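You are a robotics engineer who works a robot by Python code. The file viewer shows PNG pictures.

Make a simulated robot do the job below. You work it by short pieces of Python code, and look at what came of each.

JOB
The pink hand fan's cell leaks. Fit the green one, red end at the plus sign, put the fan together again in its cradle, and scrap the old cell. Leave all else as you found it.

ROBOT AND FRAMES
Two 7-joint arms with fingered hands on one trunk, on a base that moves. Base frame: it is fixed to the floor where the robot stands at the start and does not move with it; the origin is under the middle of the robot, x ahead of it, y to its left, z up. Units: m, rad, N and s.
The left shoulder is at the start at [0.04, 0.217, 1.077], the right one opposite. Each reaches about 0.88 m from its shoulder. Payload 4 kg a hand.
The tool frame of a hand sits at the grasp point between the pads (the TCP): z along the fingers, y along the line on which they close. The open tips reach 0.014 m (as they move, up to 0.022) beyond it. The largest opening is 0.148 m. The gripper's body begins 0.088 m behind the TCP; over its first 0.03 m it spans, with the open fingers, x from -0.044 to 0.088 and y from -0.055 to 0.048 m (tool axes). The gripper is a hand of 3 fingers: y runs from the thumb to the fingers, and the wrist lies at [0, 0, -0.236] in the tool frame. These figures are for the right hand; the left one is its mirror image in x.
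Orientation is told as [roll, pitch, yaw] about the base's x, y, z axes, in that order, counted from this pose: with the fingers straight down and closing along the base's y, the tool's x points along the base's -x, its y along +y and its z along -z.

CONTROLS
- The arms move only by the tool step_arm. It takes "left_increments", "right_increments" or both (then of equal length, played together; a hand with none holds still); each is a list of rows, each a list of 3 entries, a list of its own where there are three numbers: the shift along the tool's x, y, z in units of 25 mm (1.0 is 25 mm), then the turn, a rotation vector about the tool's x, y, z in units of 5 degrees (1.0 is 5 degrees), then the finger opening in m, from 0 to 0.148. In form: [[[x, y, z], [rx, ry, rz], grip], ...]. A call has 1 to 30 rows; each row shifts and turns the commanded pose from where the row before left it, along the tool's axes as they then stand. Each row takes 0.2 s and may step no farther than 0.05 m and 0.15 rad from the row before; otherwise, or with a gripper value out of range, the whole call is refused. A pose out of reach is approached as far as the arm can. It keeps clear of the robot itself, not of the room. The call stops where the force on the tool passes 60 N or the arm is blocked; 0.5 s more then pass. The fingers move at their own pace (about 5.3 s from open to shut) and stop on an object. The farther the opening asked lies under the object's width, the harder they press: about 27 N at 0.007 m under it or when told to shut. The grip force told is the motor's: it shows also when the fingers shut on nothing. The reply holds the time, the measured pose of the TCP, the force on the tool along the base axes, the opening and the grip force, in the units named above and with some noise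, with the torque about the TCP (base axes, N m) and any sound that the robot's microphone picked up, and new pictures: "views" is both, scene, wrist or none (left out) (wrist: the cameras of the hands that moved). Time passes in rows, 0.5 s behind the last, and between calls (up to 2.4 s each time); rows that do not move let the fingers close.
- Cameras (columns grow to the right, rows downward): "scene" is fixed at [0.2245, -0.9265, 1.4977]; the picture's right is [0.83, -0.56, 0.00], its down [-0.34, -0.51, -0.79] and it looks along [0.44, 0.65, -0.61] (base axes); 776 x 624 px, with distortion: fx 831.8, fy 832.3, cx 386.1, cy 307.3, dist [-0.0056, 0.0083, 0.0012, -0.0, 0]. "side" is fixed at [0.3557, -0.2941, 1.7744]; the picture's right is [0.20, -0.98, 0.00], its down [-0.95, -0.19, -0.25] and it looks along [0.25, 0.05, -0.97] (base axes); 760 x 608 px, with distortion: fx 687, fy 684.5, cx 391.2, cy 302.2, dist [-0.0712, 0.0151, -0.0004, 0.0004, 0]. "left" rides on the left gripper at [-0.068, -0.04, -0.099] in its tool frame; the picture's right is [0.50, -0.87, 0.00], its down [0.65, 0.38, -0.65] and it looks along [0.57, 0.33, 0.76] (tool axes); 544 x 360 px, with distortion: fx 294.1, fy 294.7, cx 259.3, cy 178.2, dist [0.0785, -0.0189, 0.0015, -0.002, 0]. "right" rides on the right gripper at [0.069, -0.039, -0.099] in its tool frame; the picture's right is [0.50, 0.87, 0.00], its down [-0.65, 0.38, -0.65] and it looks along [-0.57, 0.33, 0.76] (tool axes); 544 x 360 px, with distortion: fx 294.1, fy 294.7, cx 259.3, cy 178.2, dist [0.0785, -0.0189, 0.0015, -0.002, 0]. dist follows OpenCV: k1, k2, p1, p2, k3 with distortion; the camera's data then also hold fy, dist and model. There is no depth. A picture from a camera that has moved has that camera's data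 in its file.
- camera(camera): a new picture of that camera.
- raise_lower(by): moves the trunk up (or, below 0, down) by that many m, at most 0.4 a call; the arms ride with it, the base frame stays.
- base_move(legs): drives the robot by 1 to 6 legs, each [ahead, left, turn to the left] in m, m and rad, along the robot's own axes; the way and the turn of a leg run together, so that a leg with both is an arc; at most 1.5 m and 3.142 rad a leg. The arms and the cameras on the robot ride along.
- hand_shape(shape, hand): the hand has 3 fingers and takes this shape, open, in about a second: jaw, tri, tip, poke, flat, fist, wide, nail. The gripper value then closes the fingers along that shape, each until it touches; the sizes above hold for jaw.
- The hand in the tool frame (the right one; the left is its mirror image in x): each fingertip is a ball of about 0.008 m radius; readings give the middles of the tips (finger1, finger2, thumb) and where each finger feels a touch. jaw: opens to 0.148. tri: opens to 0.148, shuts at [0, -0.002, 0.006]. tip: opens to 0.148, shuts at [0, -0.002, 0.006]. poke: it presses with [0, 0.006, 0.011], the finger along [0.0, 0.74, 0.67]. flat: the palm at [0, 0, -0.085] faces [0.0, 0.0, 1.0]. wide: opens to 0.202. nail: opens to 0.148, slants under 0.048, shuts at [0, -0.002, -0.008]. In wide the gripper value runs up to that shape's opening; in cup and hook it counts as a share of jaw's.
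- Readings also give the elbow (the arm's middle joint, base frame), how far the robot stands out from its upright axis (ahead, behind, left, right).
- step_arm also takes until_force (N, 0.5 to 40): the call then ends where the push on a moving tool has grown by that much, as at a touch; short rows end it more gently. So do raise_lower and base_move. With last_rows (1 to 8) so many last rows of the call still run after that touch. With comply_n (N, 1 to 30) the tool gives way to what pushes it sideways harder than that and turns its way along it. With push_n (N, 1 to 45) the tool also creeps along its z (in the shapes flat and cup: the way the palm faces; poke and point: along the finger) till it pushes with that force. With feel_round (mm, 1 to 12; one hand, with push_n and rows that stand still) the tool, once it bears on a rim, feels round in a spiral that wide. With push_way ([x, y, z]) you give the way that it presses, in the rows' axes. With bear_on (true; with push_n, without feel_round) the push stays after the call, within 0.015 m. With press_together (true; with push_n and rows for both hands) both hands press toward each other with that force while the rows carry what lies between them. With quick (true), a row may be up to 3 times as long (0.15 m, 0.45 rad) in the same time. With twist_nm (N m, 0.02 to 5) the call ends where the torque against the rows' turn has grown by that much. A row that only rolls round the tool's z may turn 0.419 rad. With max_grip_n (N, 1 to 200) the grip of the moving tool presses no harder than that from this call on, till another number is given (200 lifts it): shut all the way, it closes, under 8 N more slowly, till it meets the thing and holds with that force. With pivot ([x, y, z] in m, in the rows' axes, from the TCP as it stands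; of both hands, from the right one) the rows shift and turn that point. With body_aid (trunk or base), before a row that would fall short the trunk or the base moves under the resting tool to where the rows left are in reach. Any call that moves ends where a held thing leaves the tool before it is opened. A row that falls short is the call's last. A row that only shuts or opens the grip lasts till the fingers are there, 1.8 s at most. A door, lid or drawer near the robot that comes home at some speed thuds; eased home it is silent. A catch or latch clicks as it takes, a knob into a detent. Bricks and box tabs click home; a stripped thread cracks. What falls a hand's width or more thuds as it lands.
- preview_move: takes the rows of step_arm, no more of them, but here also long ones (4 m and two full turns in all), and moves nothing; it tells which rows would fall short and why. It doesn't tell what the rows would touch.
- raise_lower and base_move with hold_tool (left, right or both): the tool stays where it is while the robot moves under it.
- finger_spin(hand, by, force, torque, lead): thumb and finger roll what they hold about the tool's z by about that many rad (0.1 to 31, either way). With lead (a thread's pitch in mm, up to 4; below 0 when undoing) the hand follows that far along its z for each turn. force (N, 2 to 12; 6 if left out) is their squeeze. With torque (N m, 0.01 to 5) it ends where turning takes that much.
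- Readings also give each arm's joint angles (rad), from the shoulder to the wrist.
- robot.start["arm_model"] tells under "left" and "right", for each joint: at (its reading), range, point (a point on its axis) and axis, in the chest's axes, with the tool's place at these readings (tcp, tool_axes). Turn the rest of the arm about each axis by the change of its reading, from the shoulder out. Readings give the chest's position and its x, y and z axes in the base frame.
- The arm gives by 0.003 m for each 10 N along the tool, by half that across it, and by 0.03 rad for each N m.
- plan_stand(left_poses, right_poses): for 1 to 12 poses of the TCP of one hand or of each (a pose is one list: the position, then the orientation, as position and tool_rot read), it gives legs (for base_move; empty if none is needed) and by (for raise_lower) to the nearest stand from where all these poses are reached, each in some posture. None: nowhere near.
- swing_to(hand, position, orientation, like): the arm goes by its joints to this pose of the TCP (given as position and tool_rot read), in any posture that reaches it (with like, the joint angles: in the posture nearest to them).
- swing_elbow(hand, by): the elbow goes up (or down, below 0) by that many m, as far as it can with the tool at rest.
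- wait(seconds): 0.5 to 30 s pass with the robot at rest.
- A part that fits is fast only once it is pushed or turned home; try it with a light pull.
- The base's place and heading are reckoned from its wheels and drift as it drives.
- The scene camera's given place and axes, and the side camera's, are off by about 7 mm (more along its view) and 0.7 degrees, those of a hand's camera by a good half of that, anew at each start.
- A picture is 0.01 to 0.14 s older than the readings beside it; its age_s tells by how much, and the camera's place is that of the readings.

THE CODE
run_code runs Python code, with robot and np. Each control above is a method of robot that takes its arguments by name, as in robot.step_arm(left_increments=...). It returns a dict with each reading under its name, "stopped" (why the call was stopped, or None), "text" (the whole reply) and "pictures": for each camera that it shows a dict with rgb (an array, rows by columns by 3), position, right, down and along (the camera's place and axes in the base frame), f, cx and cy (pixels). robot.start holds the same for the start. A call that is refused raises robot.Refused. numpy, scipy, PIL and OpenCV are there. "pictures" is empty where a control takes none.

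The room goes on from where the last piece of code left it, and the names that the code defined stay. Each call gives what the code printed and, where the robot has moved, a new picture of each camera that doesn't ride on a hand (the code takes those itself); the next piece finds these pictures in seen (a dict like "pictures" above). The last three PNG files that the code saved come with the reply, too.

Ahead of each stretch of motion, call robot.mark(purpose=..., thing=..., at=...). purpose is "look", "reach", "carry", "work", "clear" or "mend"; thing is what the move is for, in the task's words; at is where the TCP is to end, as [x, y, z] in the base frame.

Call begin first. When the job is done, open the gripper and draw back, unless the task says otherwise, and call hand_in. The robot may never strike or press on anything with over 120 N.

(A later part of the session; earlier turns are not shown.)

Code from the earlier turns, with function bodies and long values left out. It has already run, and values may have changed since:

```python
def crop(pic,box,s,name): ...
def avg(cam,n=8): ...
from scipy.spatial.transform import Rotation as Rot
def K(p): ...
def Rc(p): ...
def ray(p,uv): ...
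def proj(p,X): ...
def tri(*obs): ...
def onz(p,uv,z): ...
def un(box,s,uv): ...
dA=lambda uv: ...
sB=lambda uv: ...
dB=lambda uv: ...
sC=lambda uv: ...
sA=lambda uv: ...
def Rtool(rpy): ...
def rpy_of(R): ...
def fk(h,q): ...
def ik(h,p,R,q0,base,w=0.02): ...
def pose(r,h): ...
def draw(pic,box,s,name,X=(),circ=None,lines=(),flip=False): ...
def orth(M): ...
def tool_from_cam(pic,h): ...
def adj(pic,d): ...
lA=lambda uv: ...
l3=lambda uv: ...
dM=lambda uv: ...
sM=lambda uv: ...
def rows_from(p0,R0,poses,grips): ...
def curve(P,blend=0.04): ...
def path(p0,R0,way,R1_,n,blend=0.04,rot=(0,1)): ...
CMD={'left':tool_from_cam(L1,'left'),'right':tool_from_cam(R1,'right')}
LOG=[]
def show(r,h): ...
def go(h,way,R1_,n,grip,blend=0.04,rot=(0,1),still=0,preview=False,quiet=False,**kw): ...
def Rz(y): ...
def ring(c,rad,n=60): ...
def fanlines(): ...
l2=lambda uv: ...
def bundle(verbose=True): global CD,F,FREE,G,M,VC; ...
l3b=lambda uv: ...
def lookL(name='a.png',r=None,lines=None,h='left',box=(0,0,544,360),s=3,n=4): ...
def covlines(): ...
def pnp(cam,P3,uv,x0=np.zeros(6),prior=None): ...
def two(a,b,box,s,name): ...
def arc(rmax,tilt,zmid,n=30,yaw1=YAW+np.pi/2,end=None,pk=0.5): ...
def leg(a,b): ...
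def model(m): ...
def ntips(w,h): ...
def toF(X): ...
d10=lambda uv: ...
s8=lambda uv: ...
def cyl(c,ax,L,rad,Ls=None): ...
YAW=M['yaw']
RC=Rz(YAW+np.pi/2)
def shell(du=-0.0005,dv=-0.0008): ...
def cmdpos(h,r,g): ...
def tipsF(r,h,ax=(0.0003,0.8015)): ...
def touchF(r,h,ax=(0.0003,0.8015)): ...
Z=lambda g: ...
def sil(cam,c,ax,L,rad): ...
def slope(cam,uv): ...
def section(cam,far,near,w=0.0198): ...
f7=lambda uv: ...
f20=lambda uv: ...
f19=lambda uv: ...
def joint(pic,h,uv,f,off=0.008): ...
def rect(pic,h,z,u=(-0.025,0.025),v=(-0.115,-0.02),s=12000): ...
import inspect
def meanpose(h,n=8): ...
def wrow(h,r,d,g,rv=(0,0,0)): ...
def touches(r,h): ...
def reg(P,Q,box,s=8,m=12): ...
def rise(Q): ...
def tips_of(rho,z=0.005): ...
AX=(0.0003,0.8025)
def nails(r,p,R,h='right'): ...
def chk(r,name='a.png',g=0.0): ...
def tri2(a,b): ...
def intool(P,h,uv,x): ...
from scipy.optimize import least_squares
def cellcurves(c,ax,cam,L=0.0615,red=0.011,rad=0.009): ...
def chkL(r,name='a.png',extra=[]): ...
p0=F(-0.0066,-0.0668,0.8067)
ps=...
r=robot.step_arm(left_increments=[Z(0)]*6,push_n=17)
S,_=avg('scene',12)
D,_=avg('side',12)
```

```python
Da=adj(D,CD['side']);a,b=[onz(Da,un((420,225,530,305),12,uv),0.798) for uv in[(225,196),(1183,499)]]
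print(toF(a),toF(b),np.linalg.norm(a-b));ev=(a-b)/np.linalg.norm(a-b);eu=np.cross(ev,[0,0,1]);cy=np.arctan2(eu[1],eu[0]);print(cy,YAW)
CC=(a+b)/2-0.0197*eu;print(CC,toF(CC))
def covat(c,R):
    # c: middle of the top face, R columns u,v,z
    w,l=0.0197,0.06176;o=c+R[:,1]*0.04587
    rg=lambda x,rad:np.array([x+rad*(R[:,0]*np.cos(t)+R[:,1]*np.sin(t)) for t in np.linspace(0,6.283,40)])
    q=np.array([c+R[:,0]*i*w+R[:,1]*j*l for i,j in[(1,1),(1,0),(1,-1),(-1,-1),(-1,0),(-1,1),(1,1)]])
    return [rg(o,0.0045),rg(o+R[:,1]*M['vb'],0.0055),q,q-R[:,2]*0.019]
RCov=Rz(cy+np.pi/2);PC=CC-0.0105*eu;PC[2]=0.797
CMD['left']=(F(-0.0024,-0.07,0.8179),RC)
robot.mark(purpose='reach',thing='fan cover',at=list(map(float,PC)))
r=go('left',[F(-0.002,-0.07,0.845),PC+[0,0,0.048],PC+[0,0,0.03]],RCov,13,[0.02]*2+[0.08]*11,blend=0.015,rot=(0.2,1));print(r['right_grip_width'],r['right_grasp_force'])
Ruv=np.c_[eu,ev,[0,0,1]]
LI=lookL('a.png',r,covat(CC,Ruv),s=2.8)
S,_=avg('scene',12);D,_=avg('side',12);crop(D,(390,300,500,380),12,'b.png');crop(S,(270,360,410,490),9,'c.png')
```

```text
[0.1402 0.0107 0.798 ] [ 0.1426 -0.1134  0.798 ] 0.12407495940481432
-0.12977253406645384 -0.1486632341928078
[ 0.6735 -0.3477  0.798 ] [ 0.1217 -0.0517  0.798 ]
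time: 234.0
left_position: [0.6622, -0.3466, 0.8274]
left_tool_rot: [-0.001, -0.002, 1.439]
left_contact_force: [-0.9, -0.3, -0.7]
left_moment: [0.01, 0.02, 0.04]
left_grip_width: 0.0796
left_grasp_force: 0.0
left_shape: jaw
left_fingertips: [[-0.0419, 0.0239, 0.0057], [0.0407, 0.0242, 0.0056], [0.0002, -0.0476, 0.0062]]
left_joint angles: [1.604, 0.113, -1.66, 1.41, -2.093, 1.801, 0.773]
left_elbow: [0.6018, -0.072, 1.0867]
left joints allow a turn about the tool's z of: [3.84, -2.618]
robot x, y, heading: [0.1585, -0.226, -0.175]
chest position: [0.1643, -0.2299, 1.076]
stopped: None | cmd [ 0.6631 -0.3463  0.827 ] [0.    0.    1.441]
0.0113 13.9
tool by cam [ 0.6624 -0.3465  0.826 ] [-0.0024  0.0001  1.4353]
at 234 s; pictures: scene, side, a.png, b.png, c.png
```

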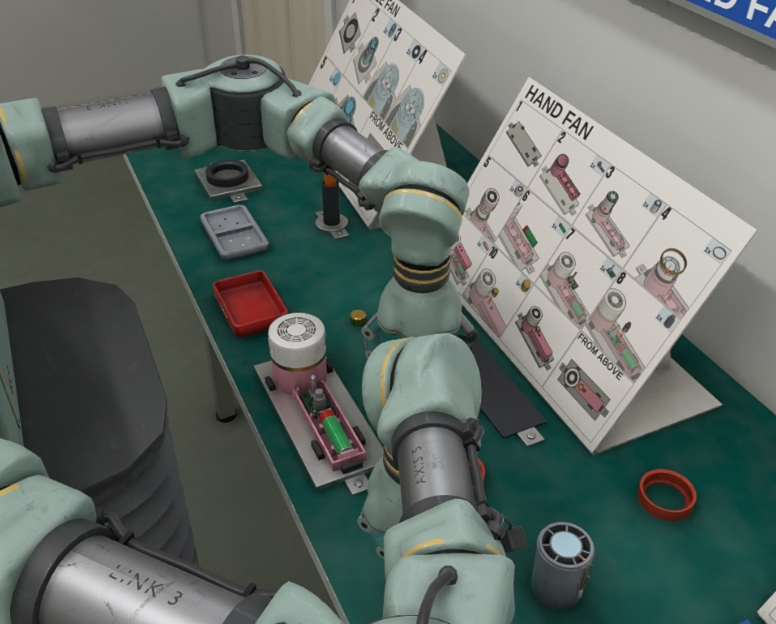

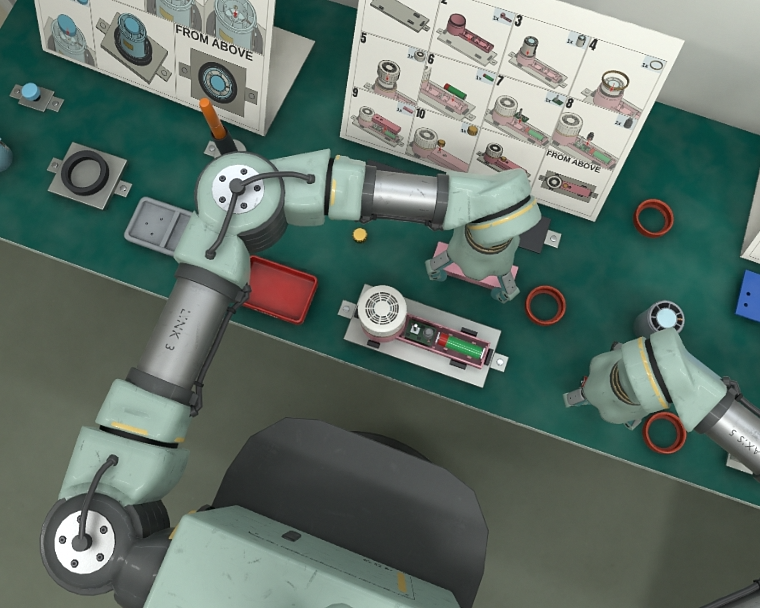

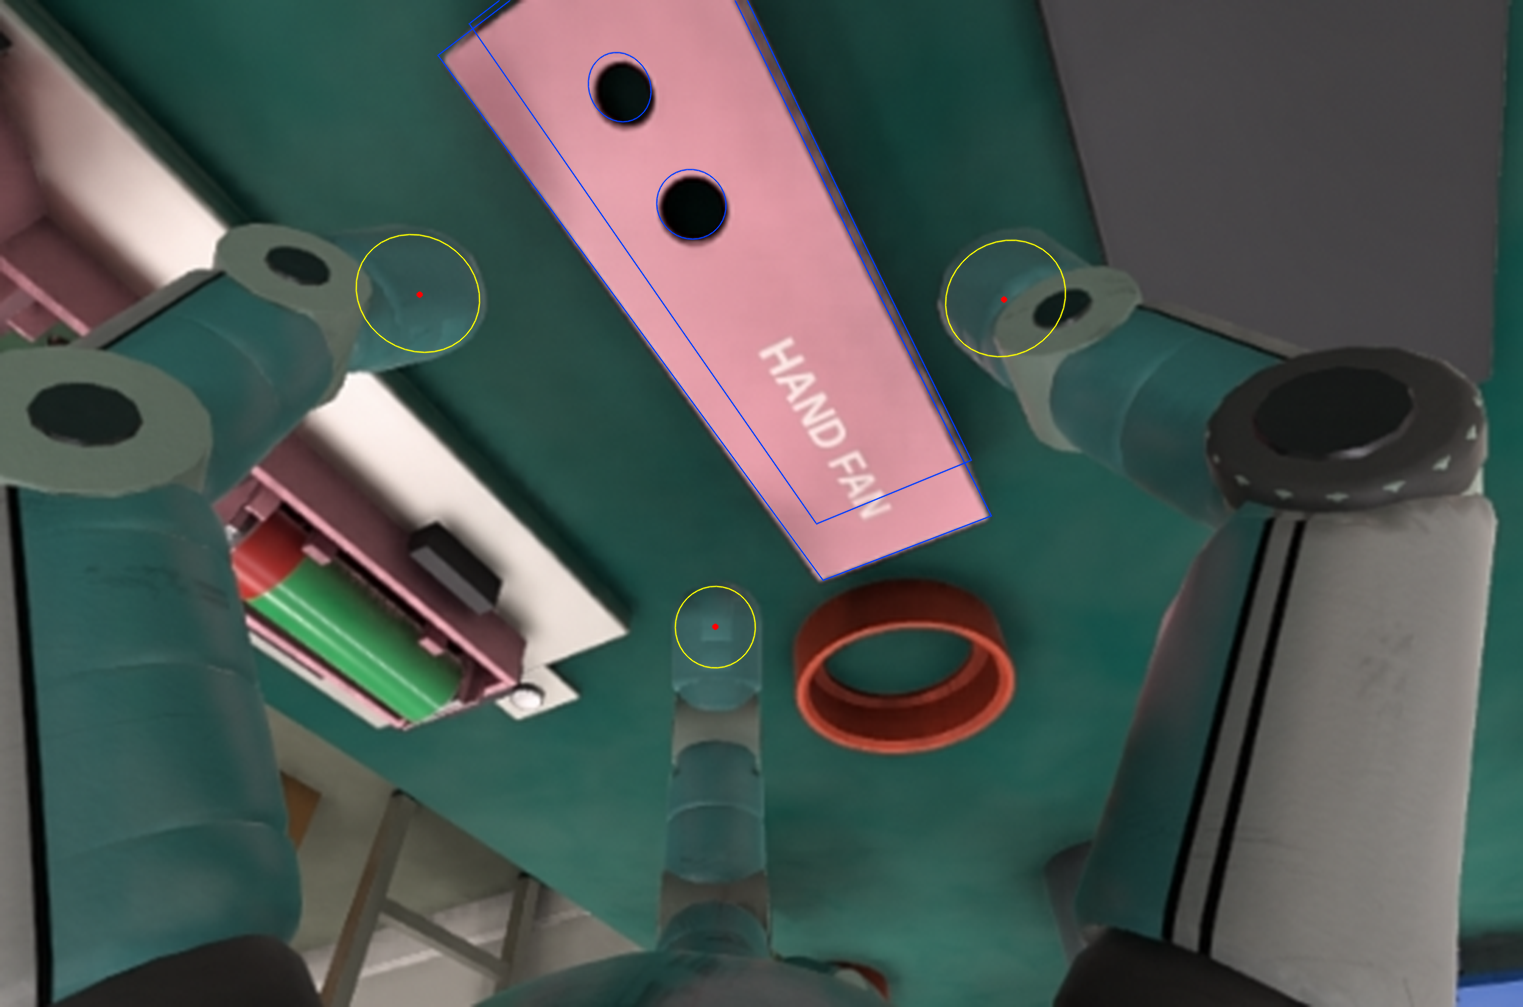

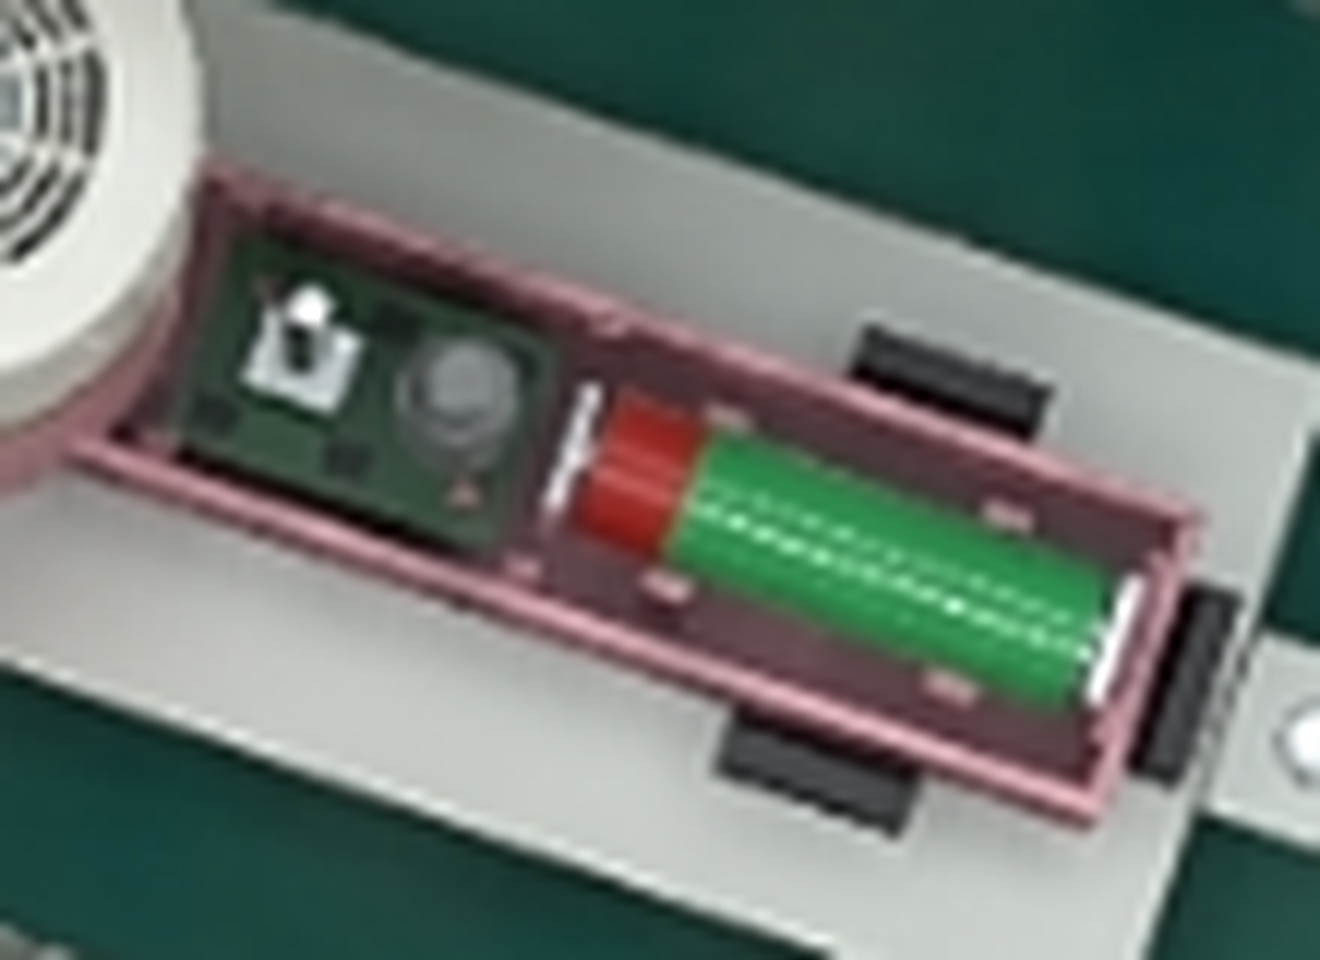

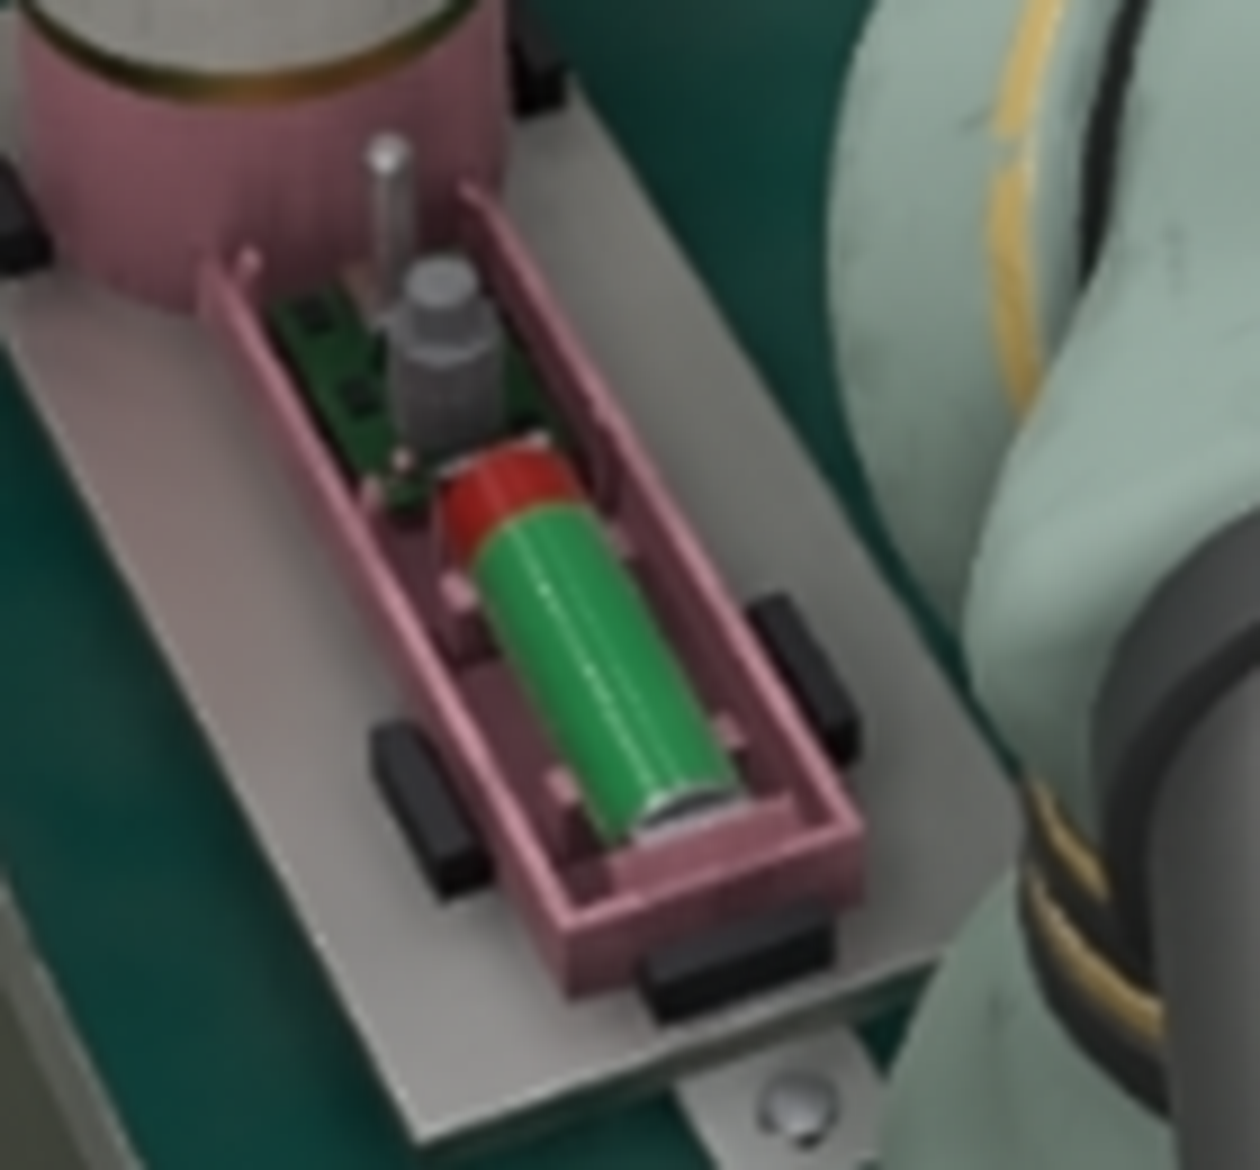

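```python
Sopen,Dopen=S,D
PC2=PC+[0.0008,-0.0003,0.0003]
r=go('left',[PC2],RCov,5,0.068,quiet=True);print(r['left_contact_force'],r['stopped'])
r=go('left',[],None,0,0.036,still=2,max_grip_n=22)
LJ,_=avg('left',12);p,R=tool_from_cam(LJ,'left');print(p,pose(r,'left')[0])
draw(adj(LJ,CD['left']),(120,0,420,270),5,'a.png',(),None,covat(CC,Ruv)[:3])
Sa=adj(Sopen,CD['scene']);Da=adj(Dopen,CD['side'])
for nm,a,b in [('shaft',(388,152),(312,303)),('button',(440,280),(462,376)),('near corner',(566,928),(1098,808)),('far corner',(862,826),(1200,512))]:
    X,e=tri((Sa,un((270,360,410,490),9,a)),(Da,un((390,300,500,380),12,b)));print(nm,toF(X),e)
```

```text
[0.4, 0.3, -0.7] None
time: 237.0
left_position: [0.6627, -0.3478, 0.7978]
left_tool_rot: [-0.001, -0.002, 1.439]
left_contact_force: [-0.3, 0.5, -0.4]
left_mean force: [-0.15, 0.05, 0.22]
left_moment: [0.0, 0.02, 0.0]
left_grip_width: 0.045
left_grasp_force: 21.6
left_shape: jaw
left_fingertips: [[-0.0118, 0.0139, 0.0004], [0.0118, 0.0138, 0.0011], [-0.0002, -0.0345, 0.0059]]
left_touch: [[-0.0121, 0.0087, 0.0028], [0.0122, 0.009, 0.0033], [0.0001, -0.0308, 0.0065]]
left_joint angles: [1.553, 0.11, -1.677, 1.396, -2.119, 1.758, 0.787]
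left_elbow: [0.601, -0.0729, 1.0695]
left joints allow a turn about the tool's z of: [3.84, -2.618]
robot x, y, heading: [0.1585, -0.226, -0.175]
chest position: [0.1642, -0.2299, 1.076]
stopped: None | cmd [ 0.6639 -0.3466  0.7973] [0.    0.    1.441]
[ 0.6638 -0.3464  0.7954] [ 0.6627 -0.3478  0.7978]
shaft [ 0.0006 -0.0006  0.8294] [np.float64(0.3), np.float64(0.3)]
button [-0.0003 -0.0199  0.8236] [np.float64(0.1), np.float64(0.1)]
near corner [-0.0198 -0.1076  0.8003] [np.float64(0.1), np.float64(0.1)]
far corner [ 0.0187 -0.1081  0.8008] [np.float64(0.3), np.float64(0.3)]
at 237 s; pictures: scene, side, a.png
```

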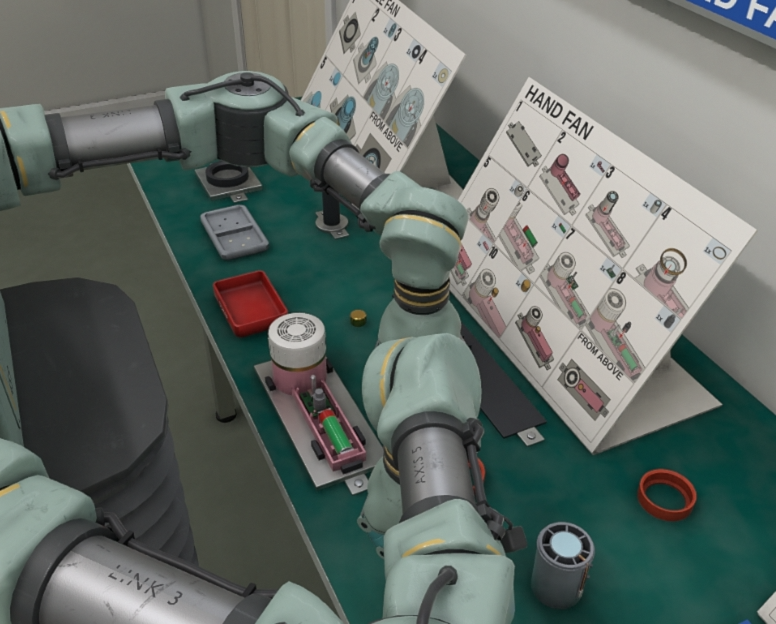

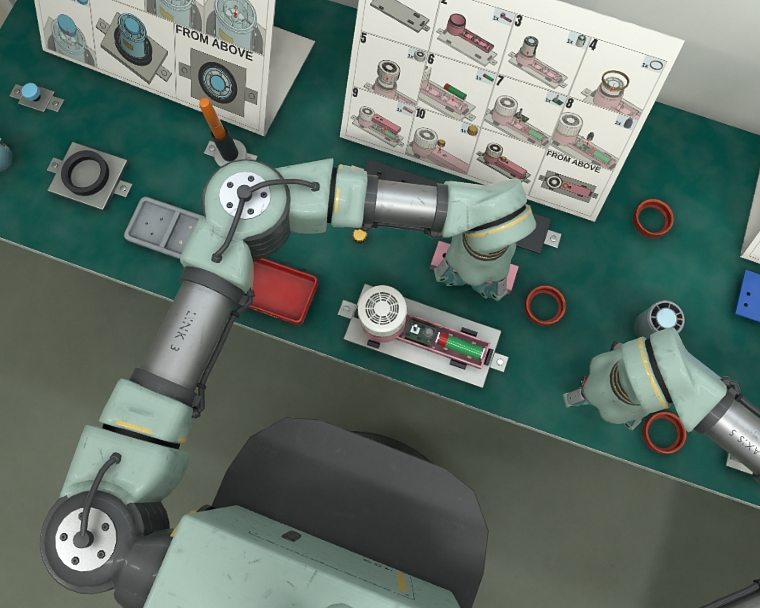

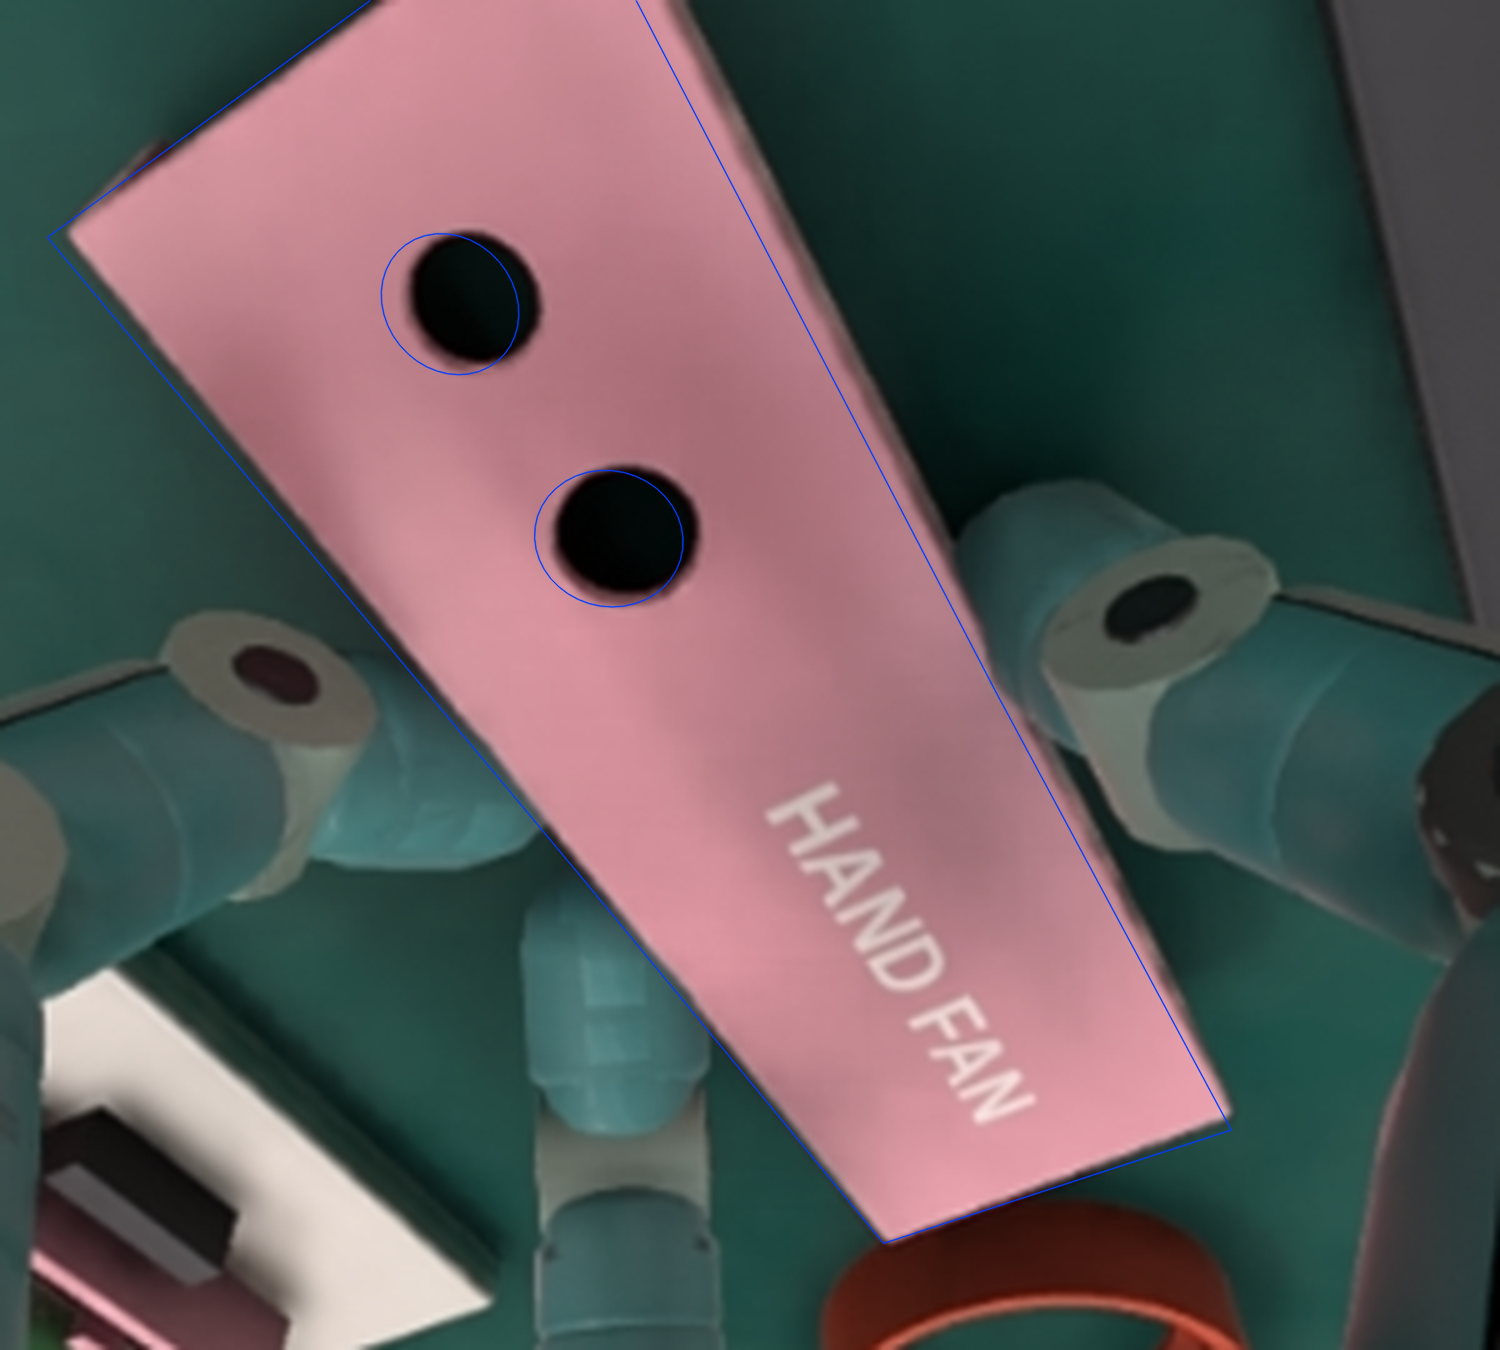

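```python
CMD['left']=(PC2+[-0.0005,-0.0003,-0.0004],RCov)
HV=F(-0.011,-0.0515,0.857)
robot.mark(purpose='carry',thing='fan cover',at=list(map(float,F(-0.011,-0.0462,0.819))))
r=go('left',[PC2+[-0.002,0,0.03],F(0.06,-0.0525,0.861),HV],RC,12,0.036,blend=0.025,rot=(0.2,1));print(r['right_grip_width'],r['right_grasp_force'])
LK,_=avg('left',12);p,R=tool_from_cam(LK,'left');print(toF(p),toF(pose(r,'left')[0]))
crop(LK,(120,0,420,270),5,'a.png')
S,_=avg('scene',12);crop(S,(260,330,410,490),8,'b.png')
RS,_=avg('right',8);crop(RS,(60,220,260,360),7,'c.png')
```

```text
time: 240.1
left_position: [0.5397, -0.3263, 0.8583]
left_tool_rot: [0.002, -0.004, 1.422]
left_contact_force: [-0.3, 0.0, -0.4]
left_moment: [-0.03, 0.03, -0.03]
left_grip_width: 0.0432
left_grasp_force: 22.3
left_shape: jaw
left_fingertips: [[-0.0108, 0.0152, 0.0007], [0.0117, 0.0157, 0.0004], [-0.0006, -0.0341, 0.0061]]
left_touch: [[-0.0104, 0.0099, 0.0036], [0.0108, 0.0106, 0.0027], [-0.0001, -0.0299, 0.0063]]
left_joint angles: [1.634, 0.164, -1.569, 1.899, -2.121, 1.904, 1.148]
left_elbow: [0.6021, -0.0533, 1.096]
left joints allow a turn about the tool's z of: [4.189, -2.269]
robot x, y, heading: [0.1585, -0.226, -0.175]
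chest position: [0.1645, -0.2295, 1.0729]
stopped: None | cmd [ 0.5423 -0.3278  0.857 ] [0.     0.     1.4221]
0.0113 14.7
[-0.0126 -0.0505  0.8579] [-0.0138 -0.0504  0.8583]
at 240 s; pictures: scene, side, a.png, b.png, c.png
```

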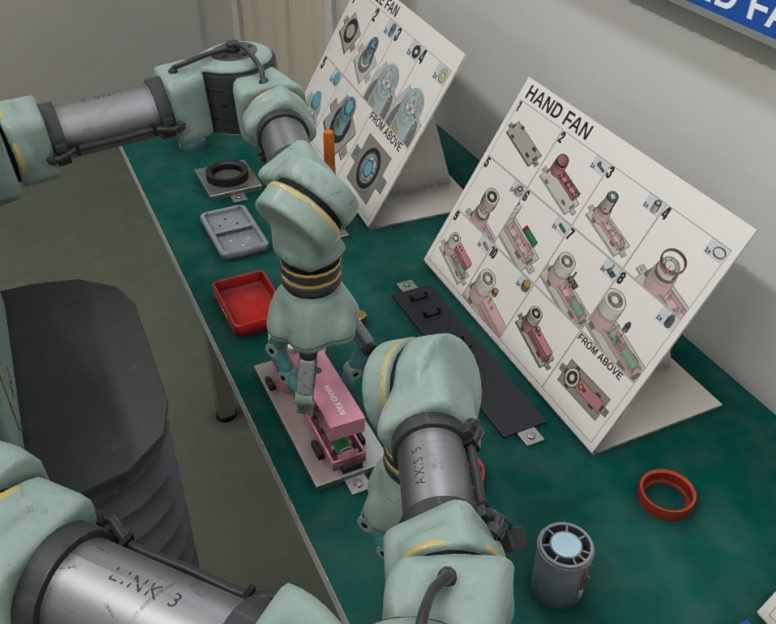

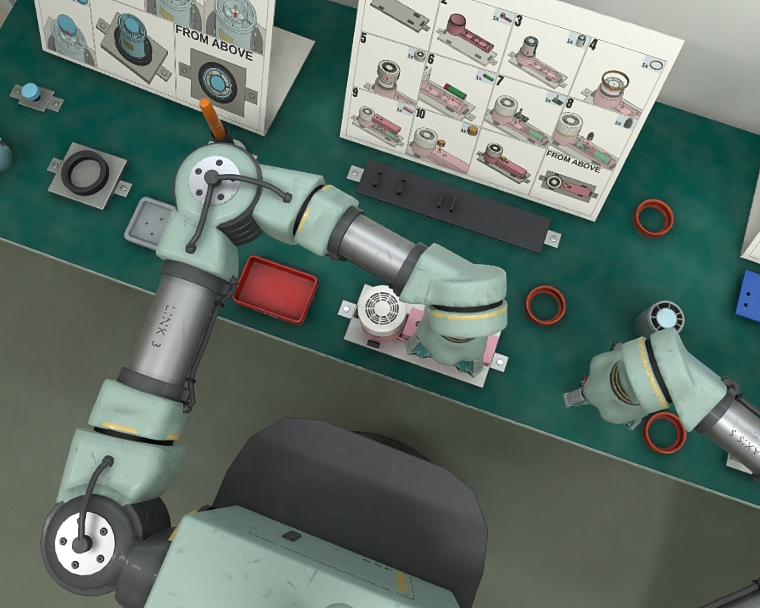

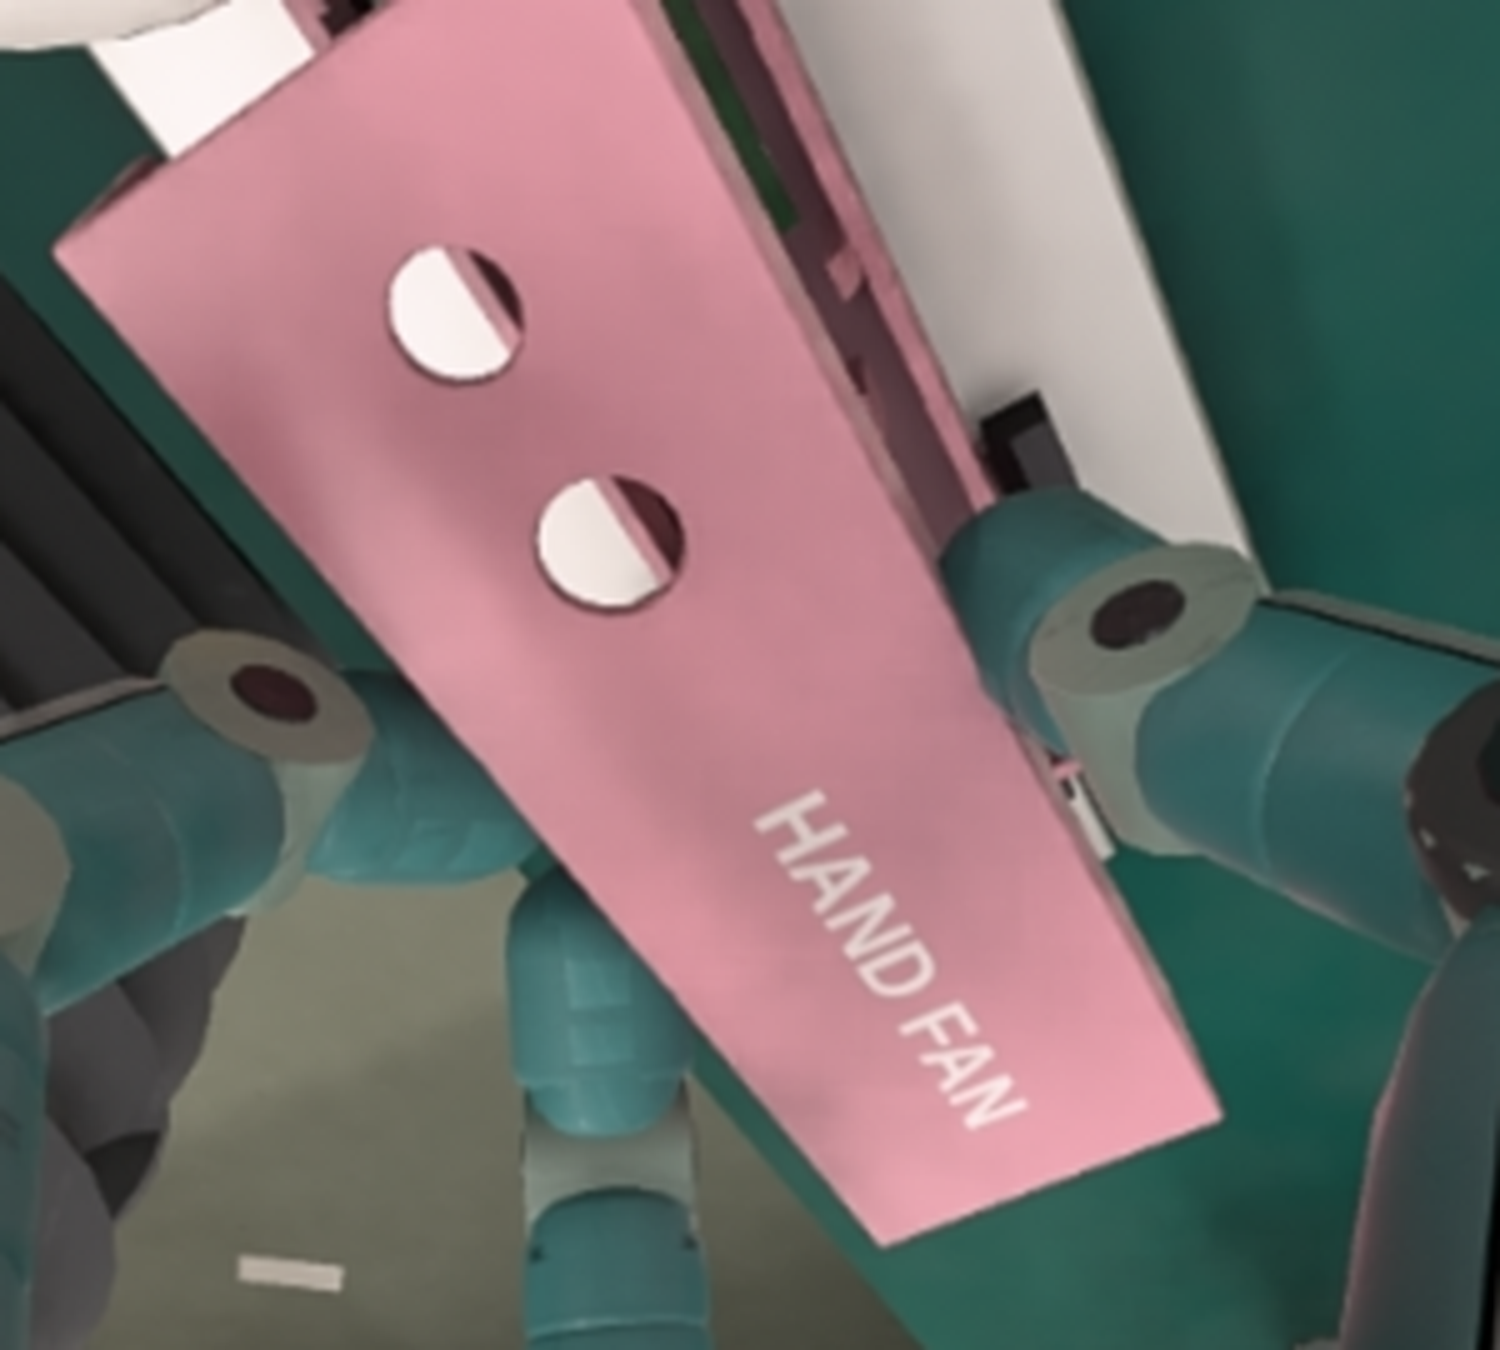

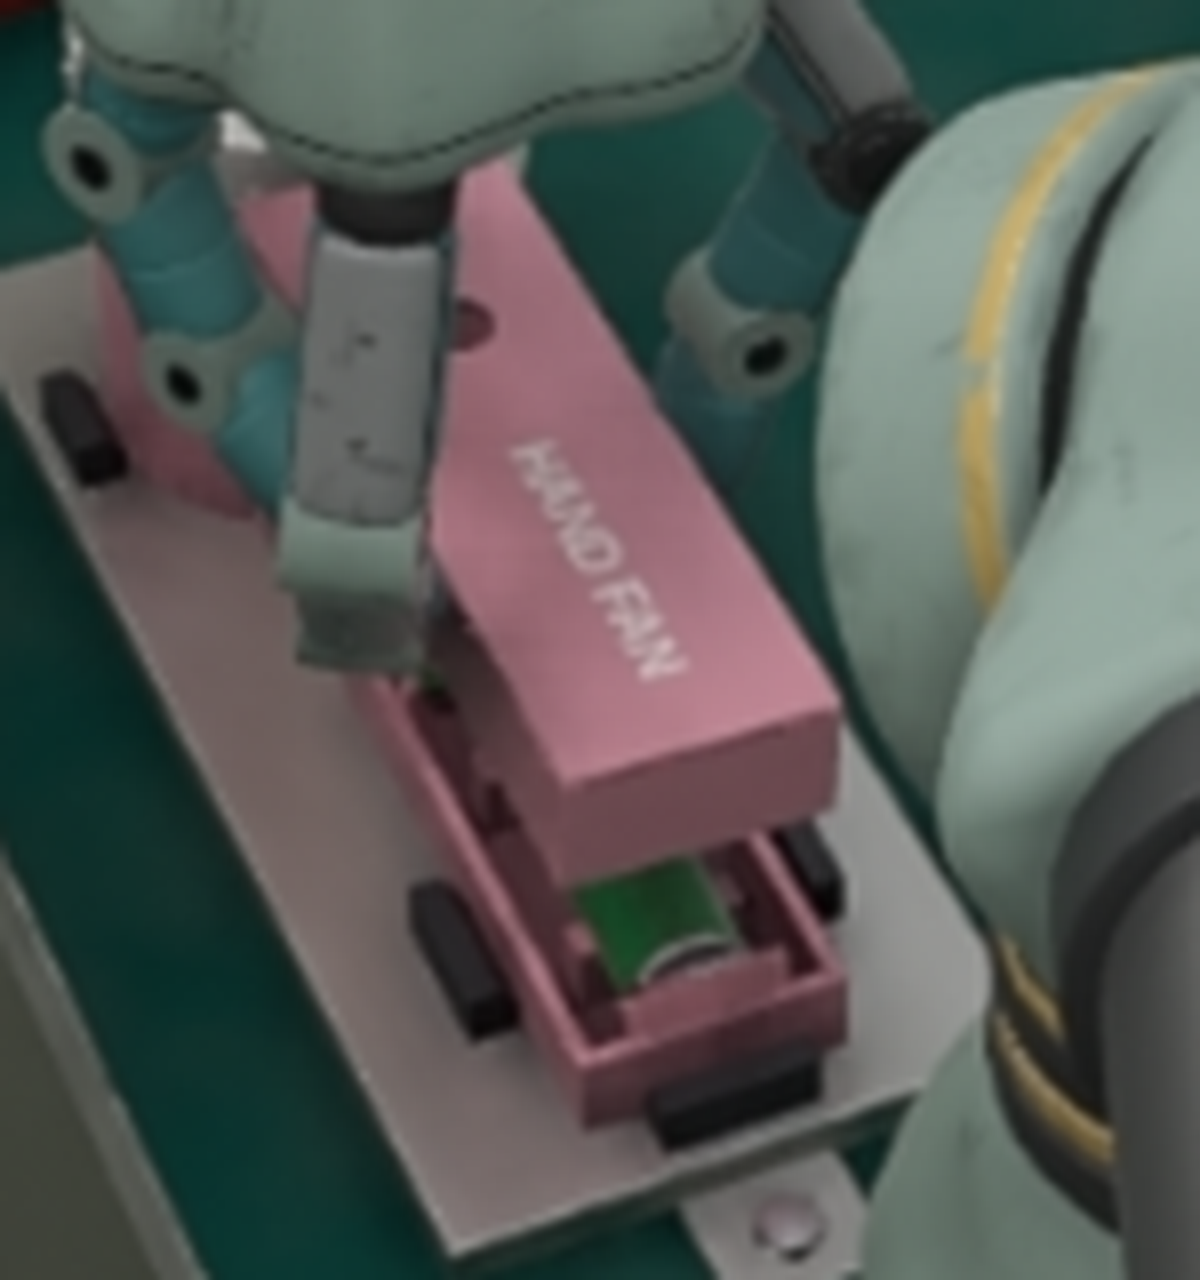

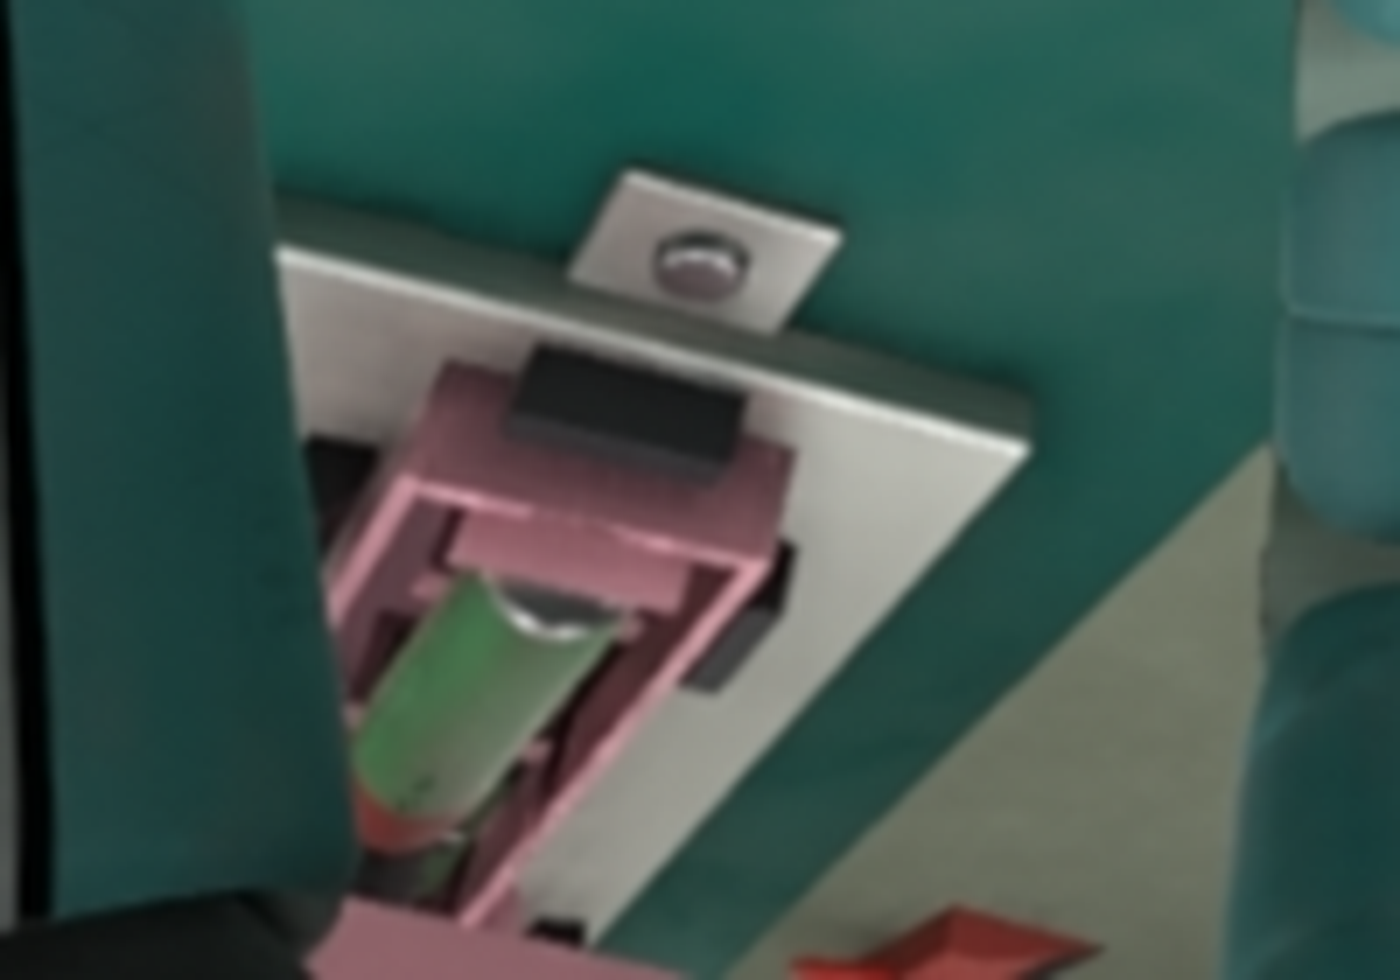

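```python
Rf=Rot.from_euler('z',YAW).as_matrix();cw,c0,c1=0.0195,-0.1074,0.0161
CP=dict(h1=(0,0,0),h2=(0,M['vb'],0),hn=(-cw,c1,0),hf=(cw,c1,0),en=(-cw,c0,0),ef=(cw,c0,0),enb=(-cw,c0,-0.019),efb=(cw,c0,-0.019))
def fitcov(obs,x0):
    def f(x):
        e=[]
        for cam,box,s,pts,w in obs:
            X=F(0,0,0.82)+(Rot.from_rotvec(x[3:]).apply([CP[k] for k in pts])+x[:3])@Rf.T
            e+=list(w*(proj(cam,X)-np.array([un(box,s,v) for v in pts.values()])).ravel())
        return np.array(e)
    s=least_squares(f,x0,x_scale=0.001);print(np.round(1000*s.x[:3],1),np.round(np.degrees(s.x[3:]),2),np.round(np.abs(s.fun).max(),2));return s.x
oL=(adj(LK,CD['left']),(120,0,420,270),5,dict(h1=(457,314),h2=(610,545),hn=(50,252),en=(885,1249),ef=(1225,1117)),1)
oS=(adj(S,CD['scene']),(260,330,410,490),8,dict(en=(563,785),ef=(838,706),hn=(237,195),enb=(562,888),efb=(836,805)),1)
x0=np.array([0,-0.005,0.038,0,0,0.])
xl=fitcov([oL],x0);xs=fitcov([oS],x0);xb=fitcov([oL,oS],x0)
print('on bench');fitcov([(adj(LJ,CD['left']),(120,0,420,270),5,dict(h1=(474,299),h2=(625,533),hn=(66,233),en=(889,1243),ef=(1231,1114)),1)],np.array([0.12,-0.005,-0.02,0,0,0.]))
for nm,uv in [('wall far out',(880,245)),('wall far out2',(752,0)),('near out h1',(478,298)),('near out h2',(630,535))]:print(nm,np.round(1000*toF(onz(oL[0],un(oL[1],5,uv),0.801))[:2],1))
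for uv in [(583,1063),(846,973)]:print(np.round(1000*toF(onz(oS[0],un(oS[1],8,uv),0.8008))[:2],1))
```

```text
[-3.2 -5.5 39.9] [0.23 4.23 0.3 ] 0.44
[-3.4 -7.7 44.3] [ 1.04  2.35 -0.33] 0.22
[-2.8 -5.3 40.8] [0.67 3.96 0.12] 0.74
on bench
[122.   -6.5 -22.9] [0.07 3.69 0.77] 0.44
wall far out [ 19.7 -34.6]
wall far out2 [18.5 -9.5]
near out h1 [-19.3 -18.4]
near out h2 [-19.6 -49.2]
[ -19.9 -107.7]
[  19.1 -107.9]
at 240 s; pictures: none, as the robot has not moved
```

```python
def covmove(x,tgt,rvt=(0,0,-0.005)):
    # rigid correction that takes the cover from pose x to the hole position tgt (fan frame, z from 0.82), applied to the commanded pose
    dR=Rf@Rot.from_rotvec(rvt).as_matrix()@Rot.from_rotvec(x[3:]).as_matrix().T@Rf.T
    h0=F(0,0,0.82)+Rf@x[:3];h1=F(0,0,0.82)+Rf@np.array(tgt);pm=PM
    return CMD['left'][0]+(h1+dR@(pm-h0)-pm),dR@CMD['left'][1]
PM=(pose(r,'left')[0]+tool_from_cam(LK,'left')[0])/2
x=np.r_[-0.003,-0.0054,0.0404,np.radians([0.5,3.7,0.15])]
p1,R1_=covmove(x,(0,-0.0012,0.0155));pm_,_=covmove(x,(-0.0005,-0.0035,0.026))
r=go('left',[pm_,p1],R1_,6,0.036,blend=0.005,rot=(0,0.6))
LL,_=avg('left',12);p,R=tool_from_cam(LL,'left');print(toF(p),toF(pose(r,'left')[0]))
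crop(LL,(120,0,420,270),5,'a.png')
S,_=avg('scene',12);crop(S,(260,330,410,490),8,'b.png')
RS,_=avg('right',8);crop(RS,(60,220,260,360),7,'c.png')
```

```text
time: 241.7
left_position: [0.5438, -0.3239, 0.8333]
left_tool_rot: [-0.065, 0.007, 1.411]
left_contact_force: [0.5, 0.2, -0.1]
left_moment: [0.01, 0.05, -0.04]
left_grip_width: 0.0432
left_grasp_force: 22.7
left_shape: jaw
left_fingertips: [[-0.0108, 0.0152, 0.0007], [0.0117, 0.0157, 0.0004], [-0.0006, -0.0341, 0.0061]]
left_touch: [[-0.0107, 0.0107, 0.0034], [0.0113, 0.0101, 0.0031], [-0.0001, -0.0301, 0.0058]]
left_joint angles: [1.599, 0.178, -1.614, 1.958, -2.218, 1.857, 1.208]
left_elbow: [0.6021, -0.05, 1.084]
left joints allow a turn about the tool's z of: [4.363, -2.269]
robot x, y, heading: [0.1585, -0.226, -0.175]
chest position: [0.1645, -0.2294, 1.0729]
stopped: None | cmd [ 0.5457 -0.324   0.8318] [-0.0646  0.0086  1.4142]
[-0.0085 -0.0469  0.8329] [-0.0101 -0.0474  0.8333]
at 242 s; pictures: scene, side, a.png, b.png, c.png
```

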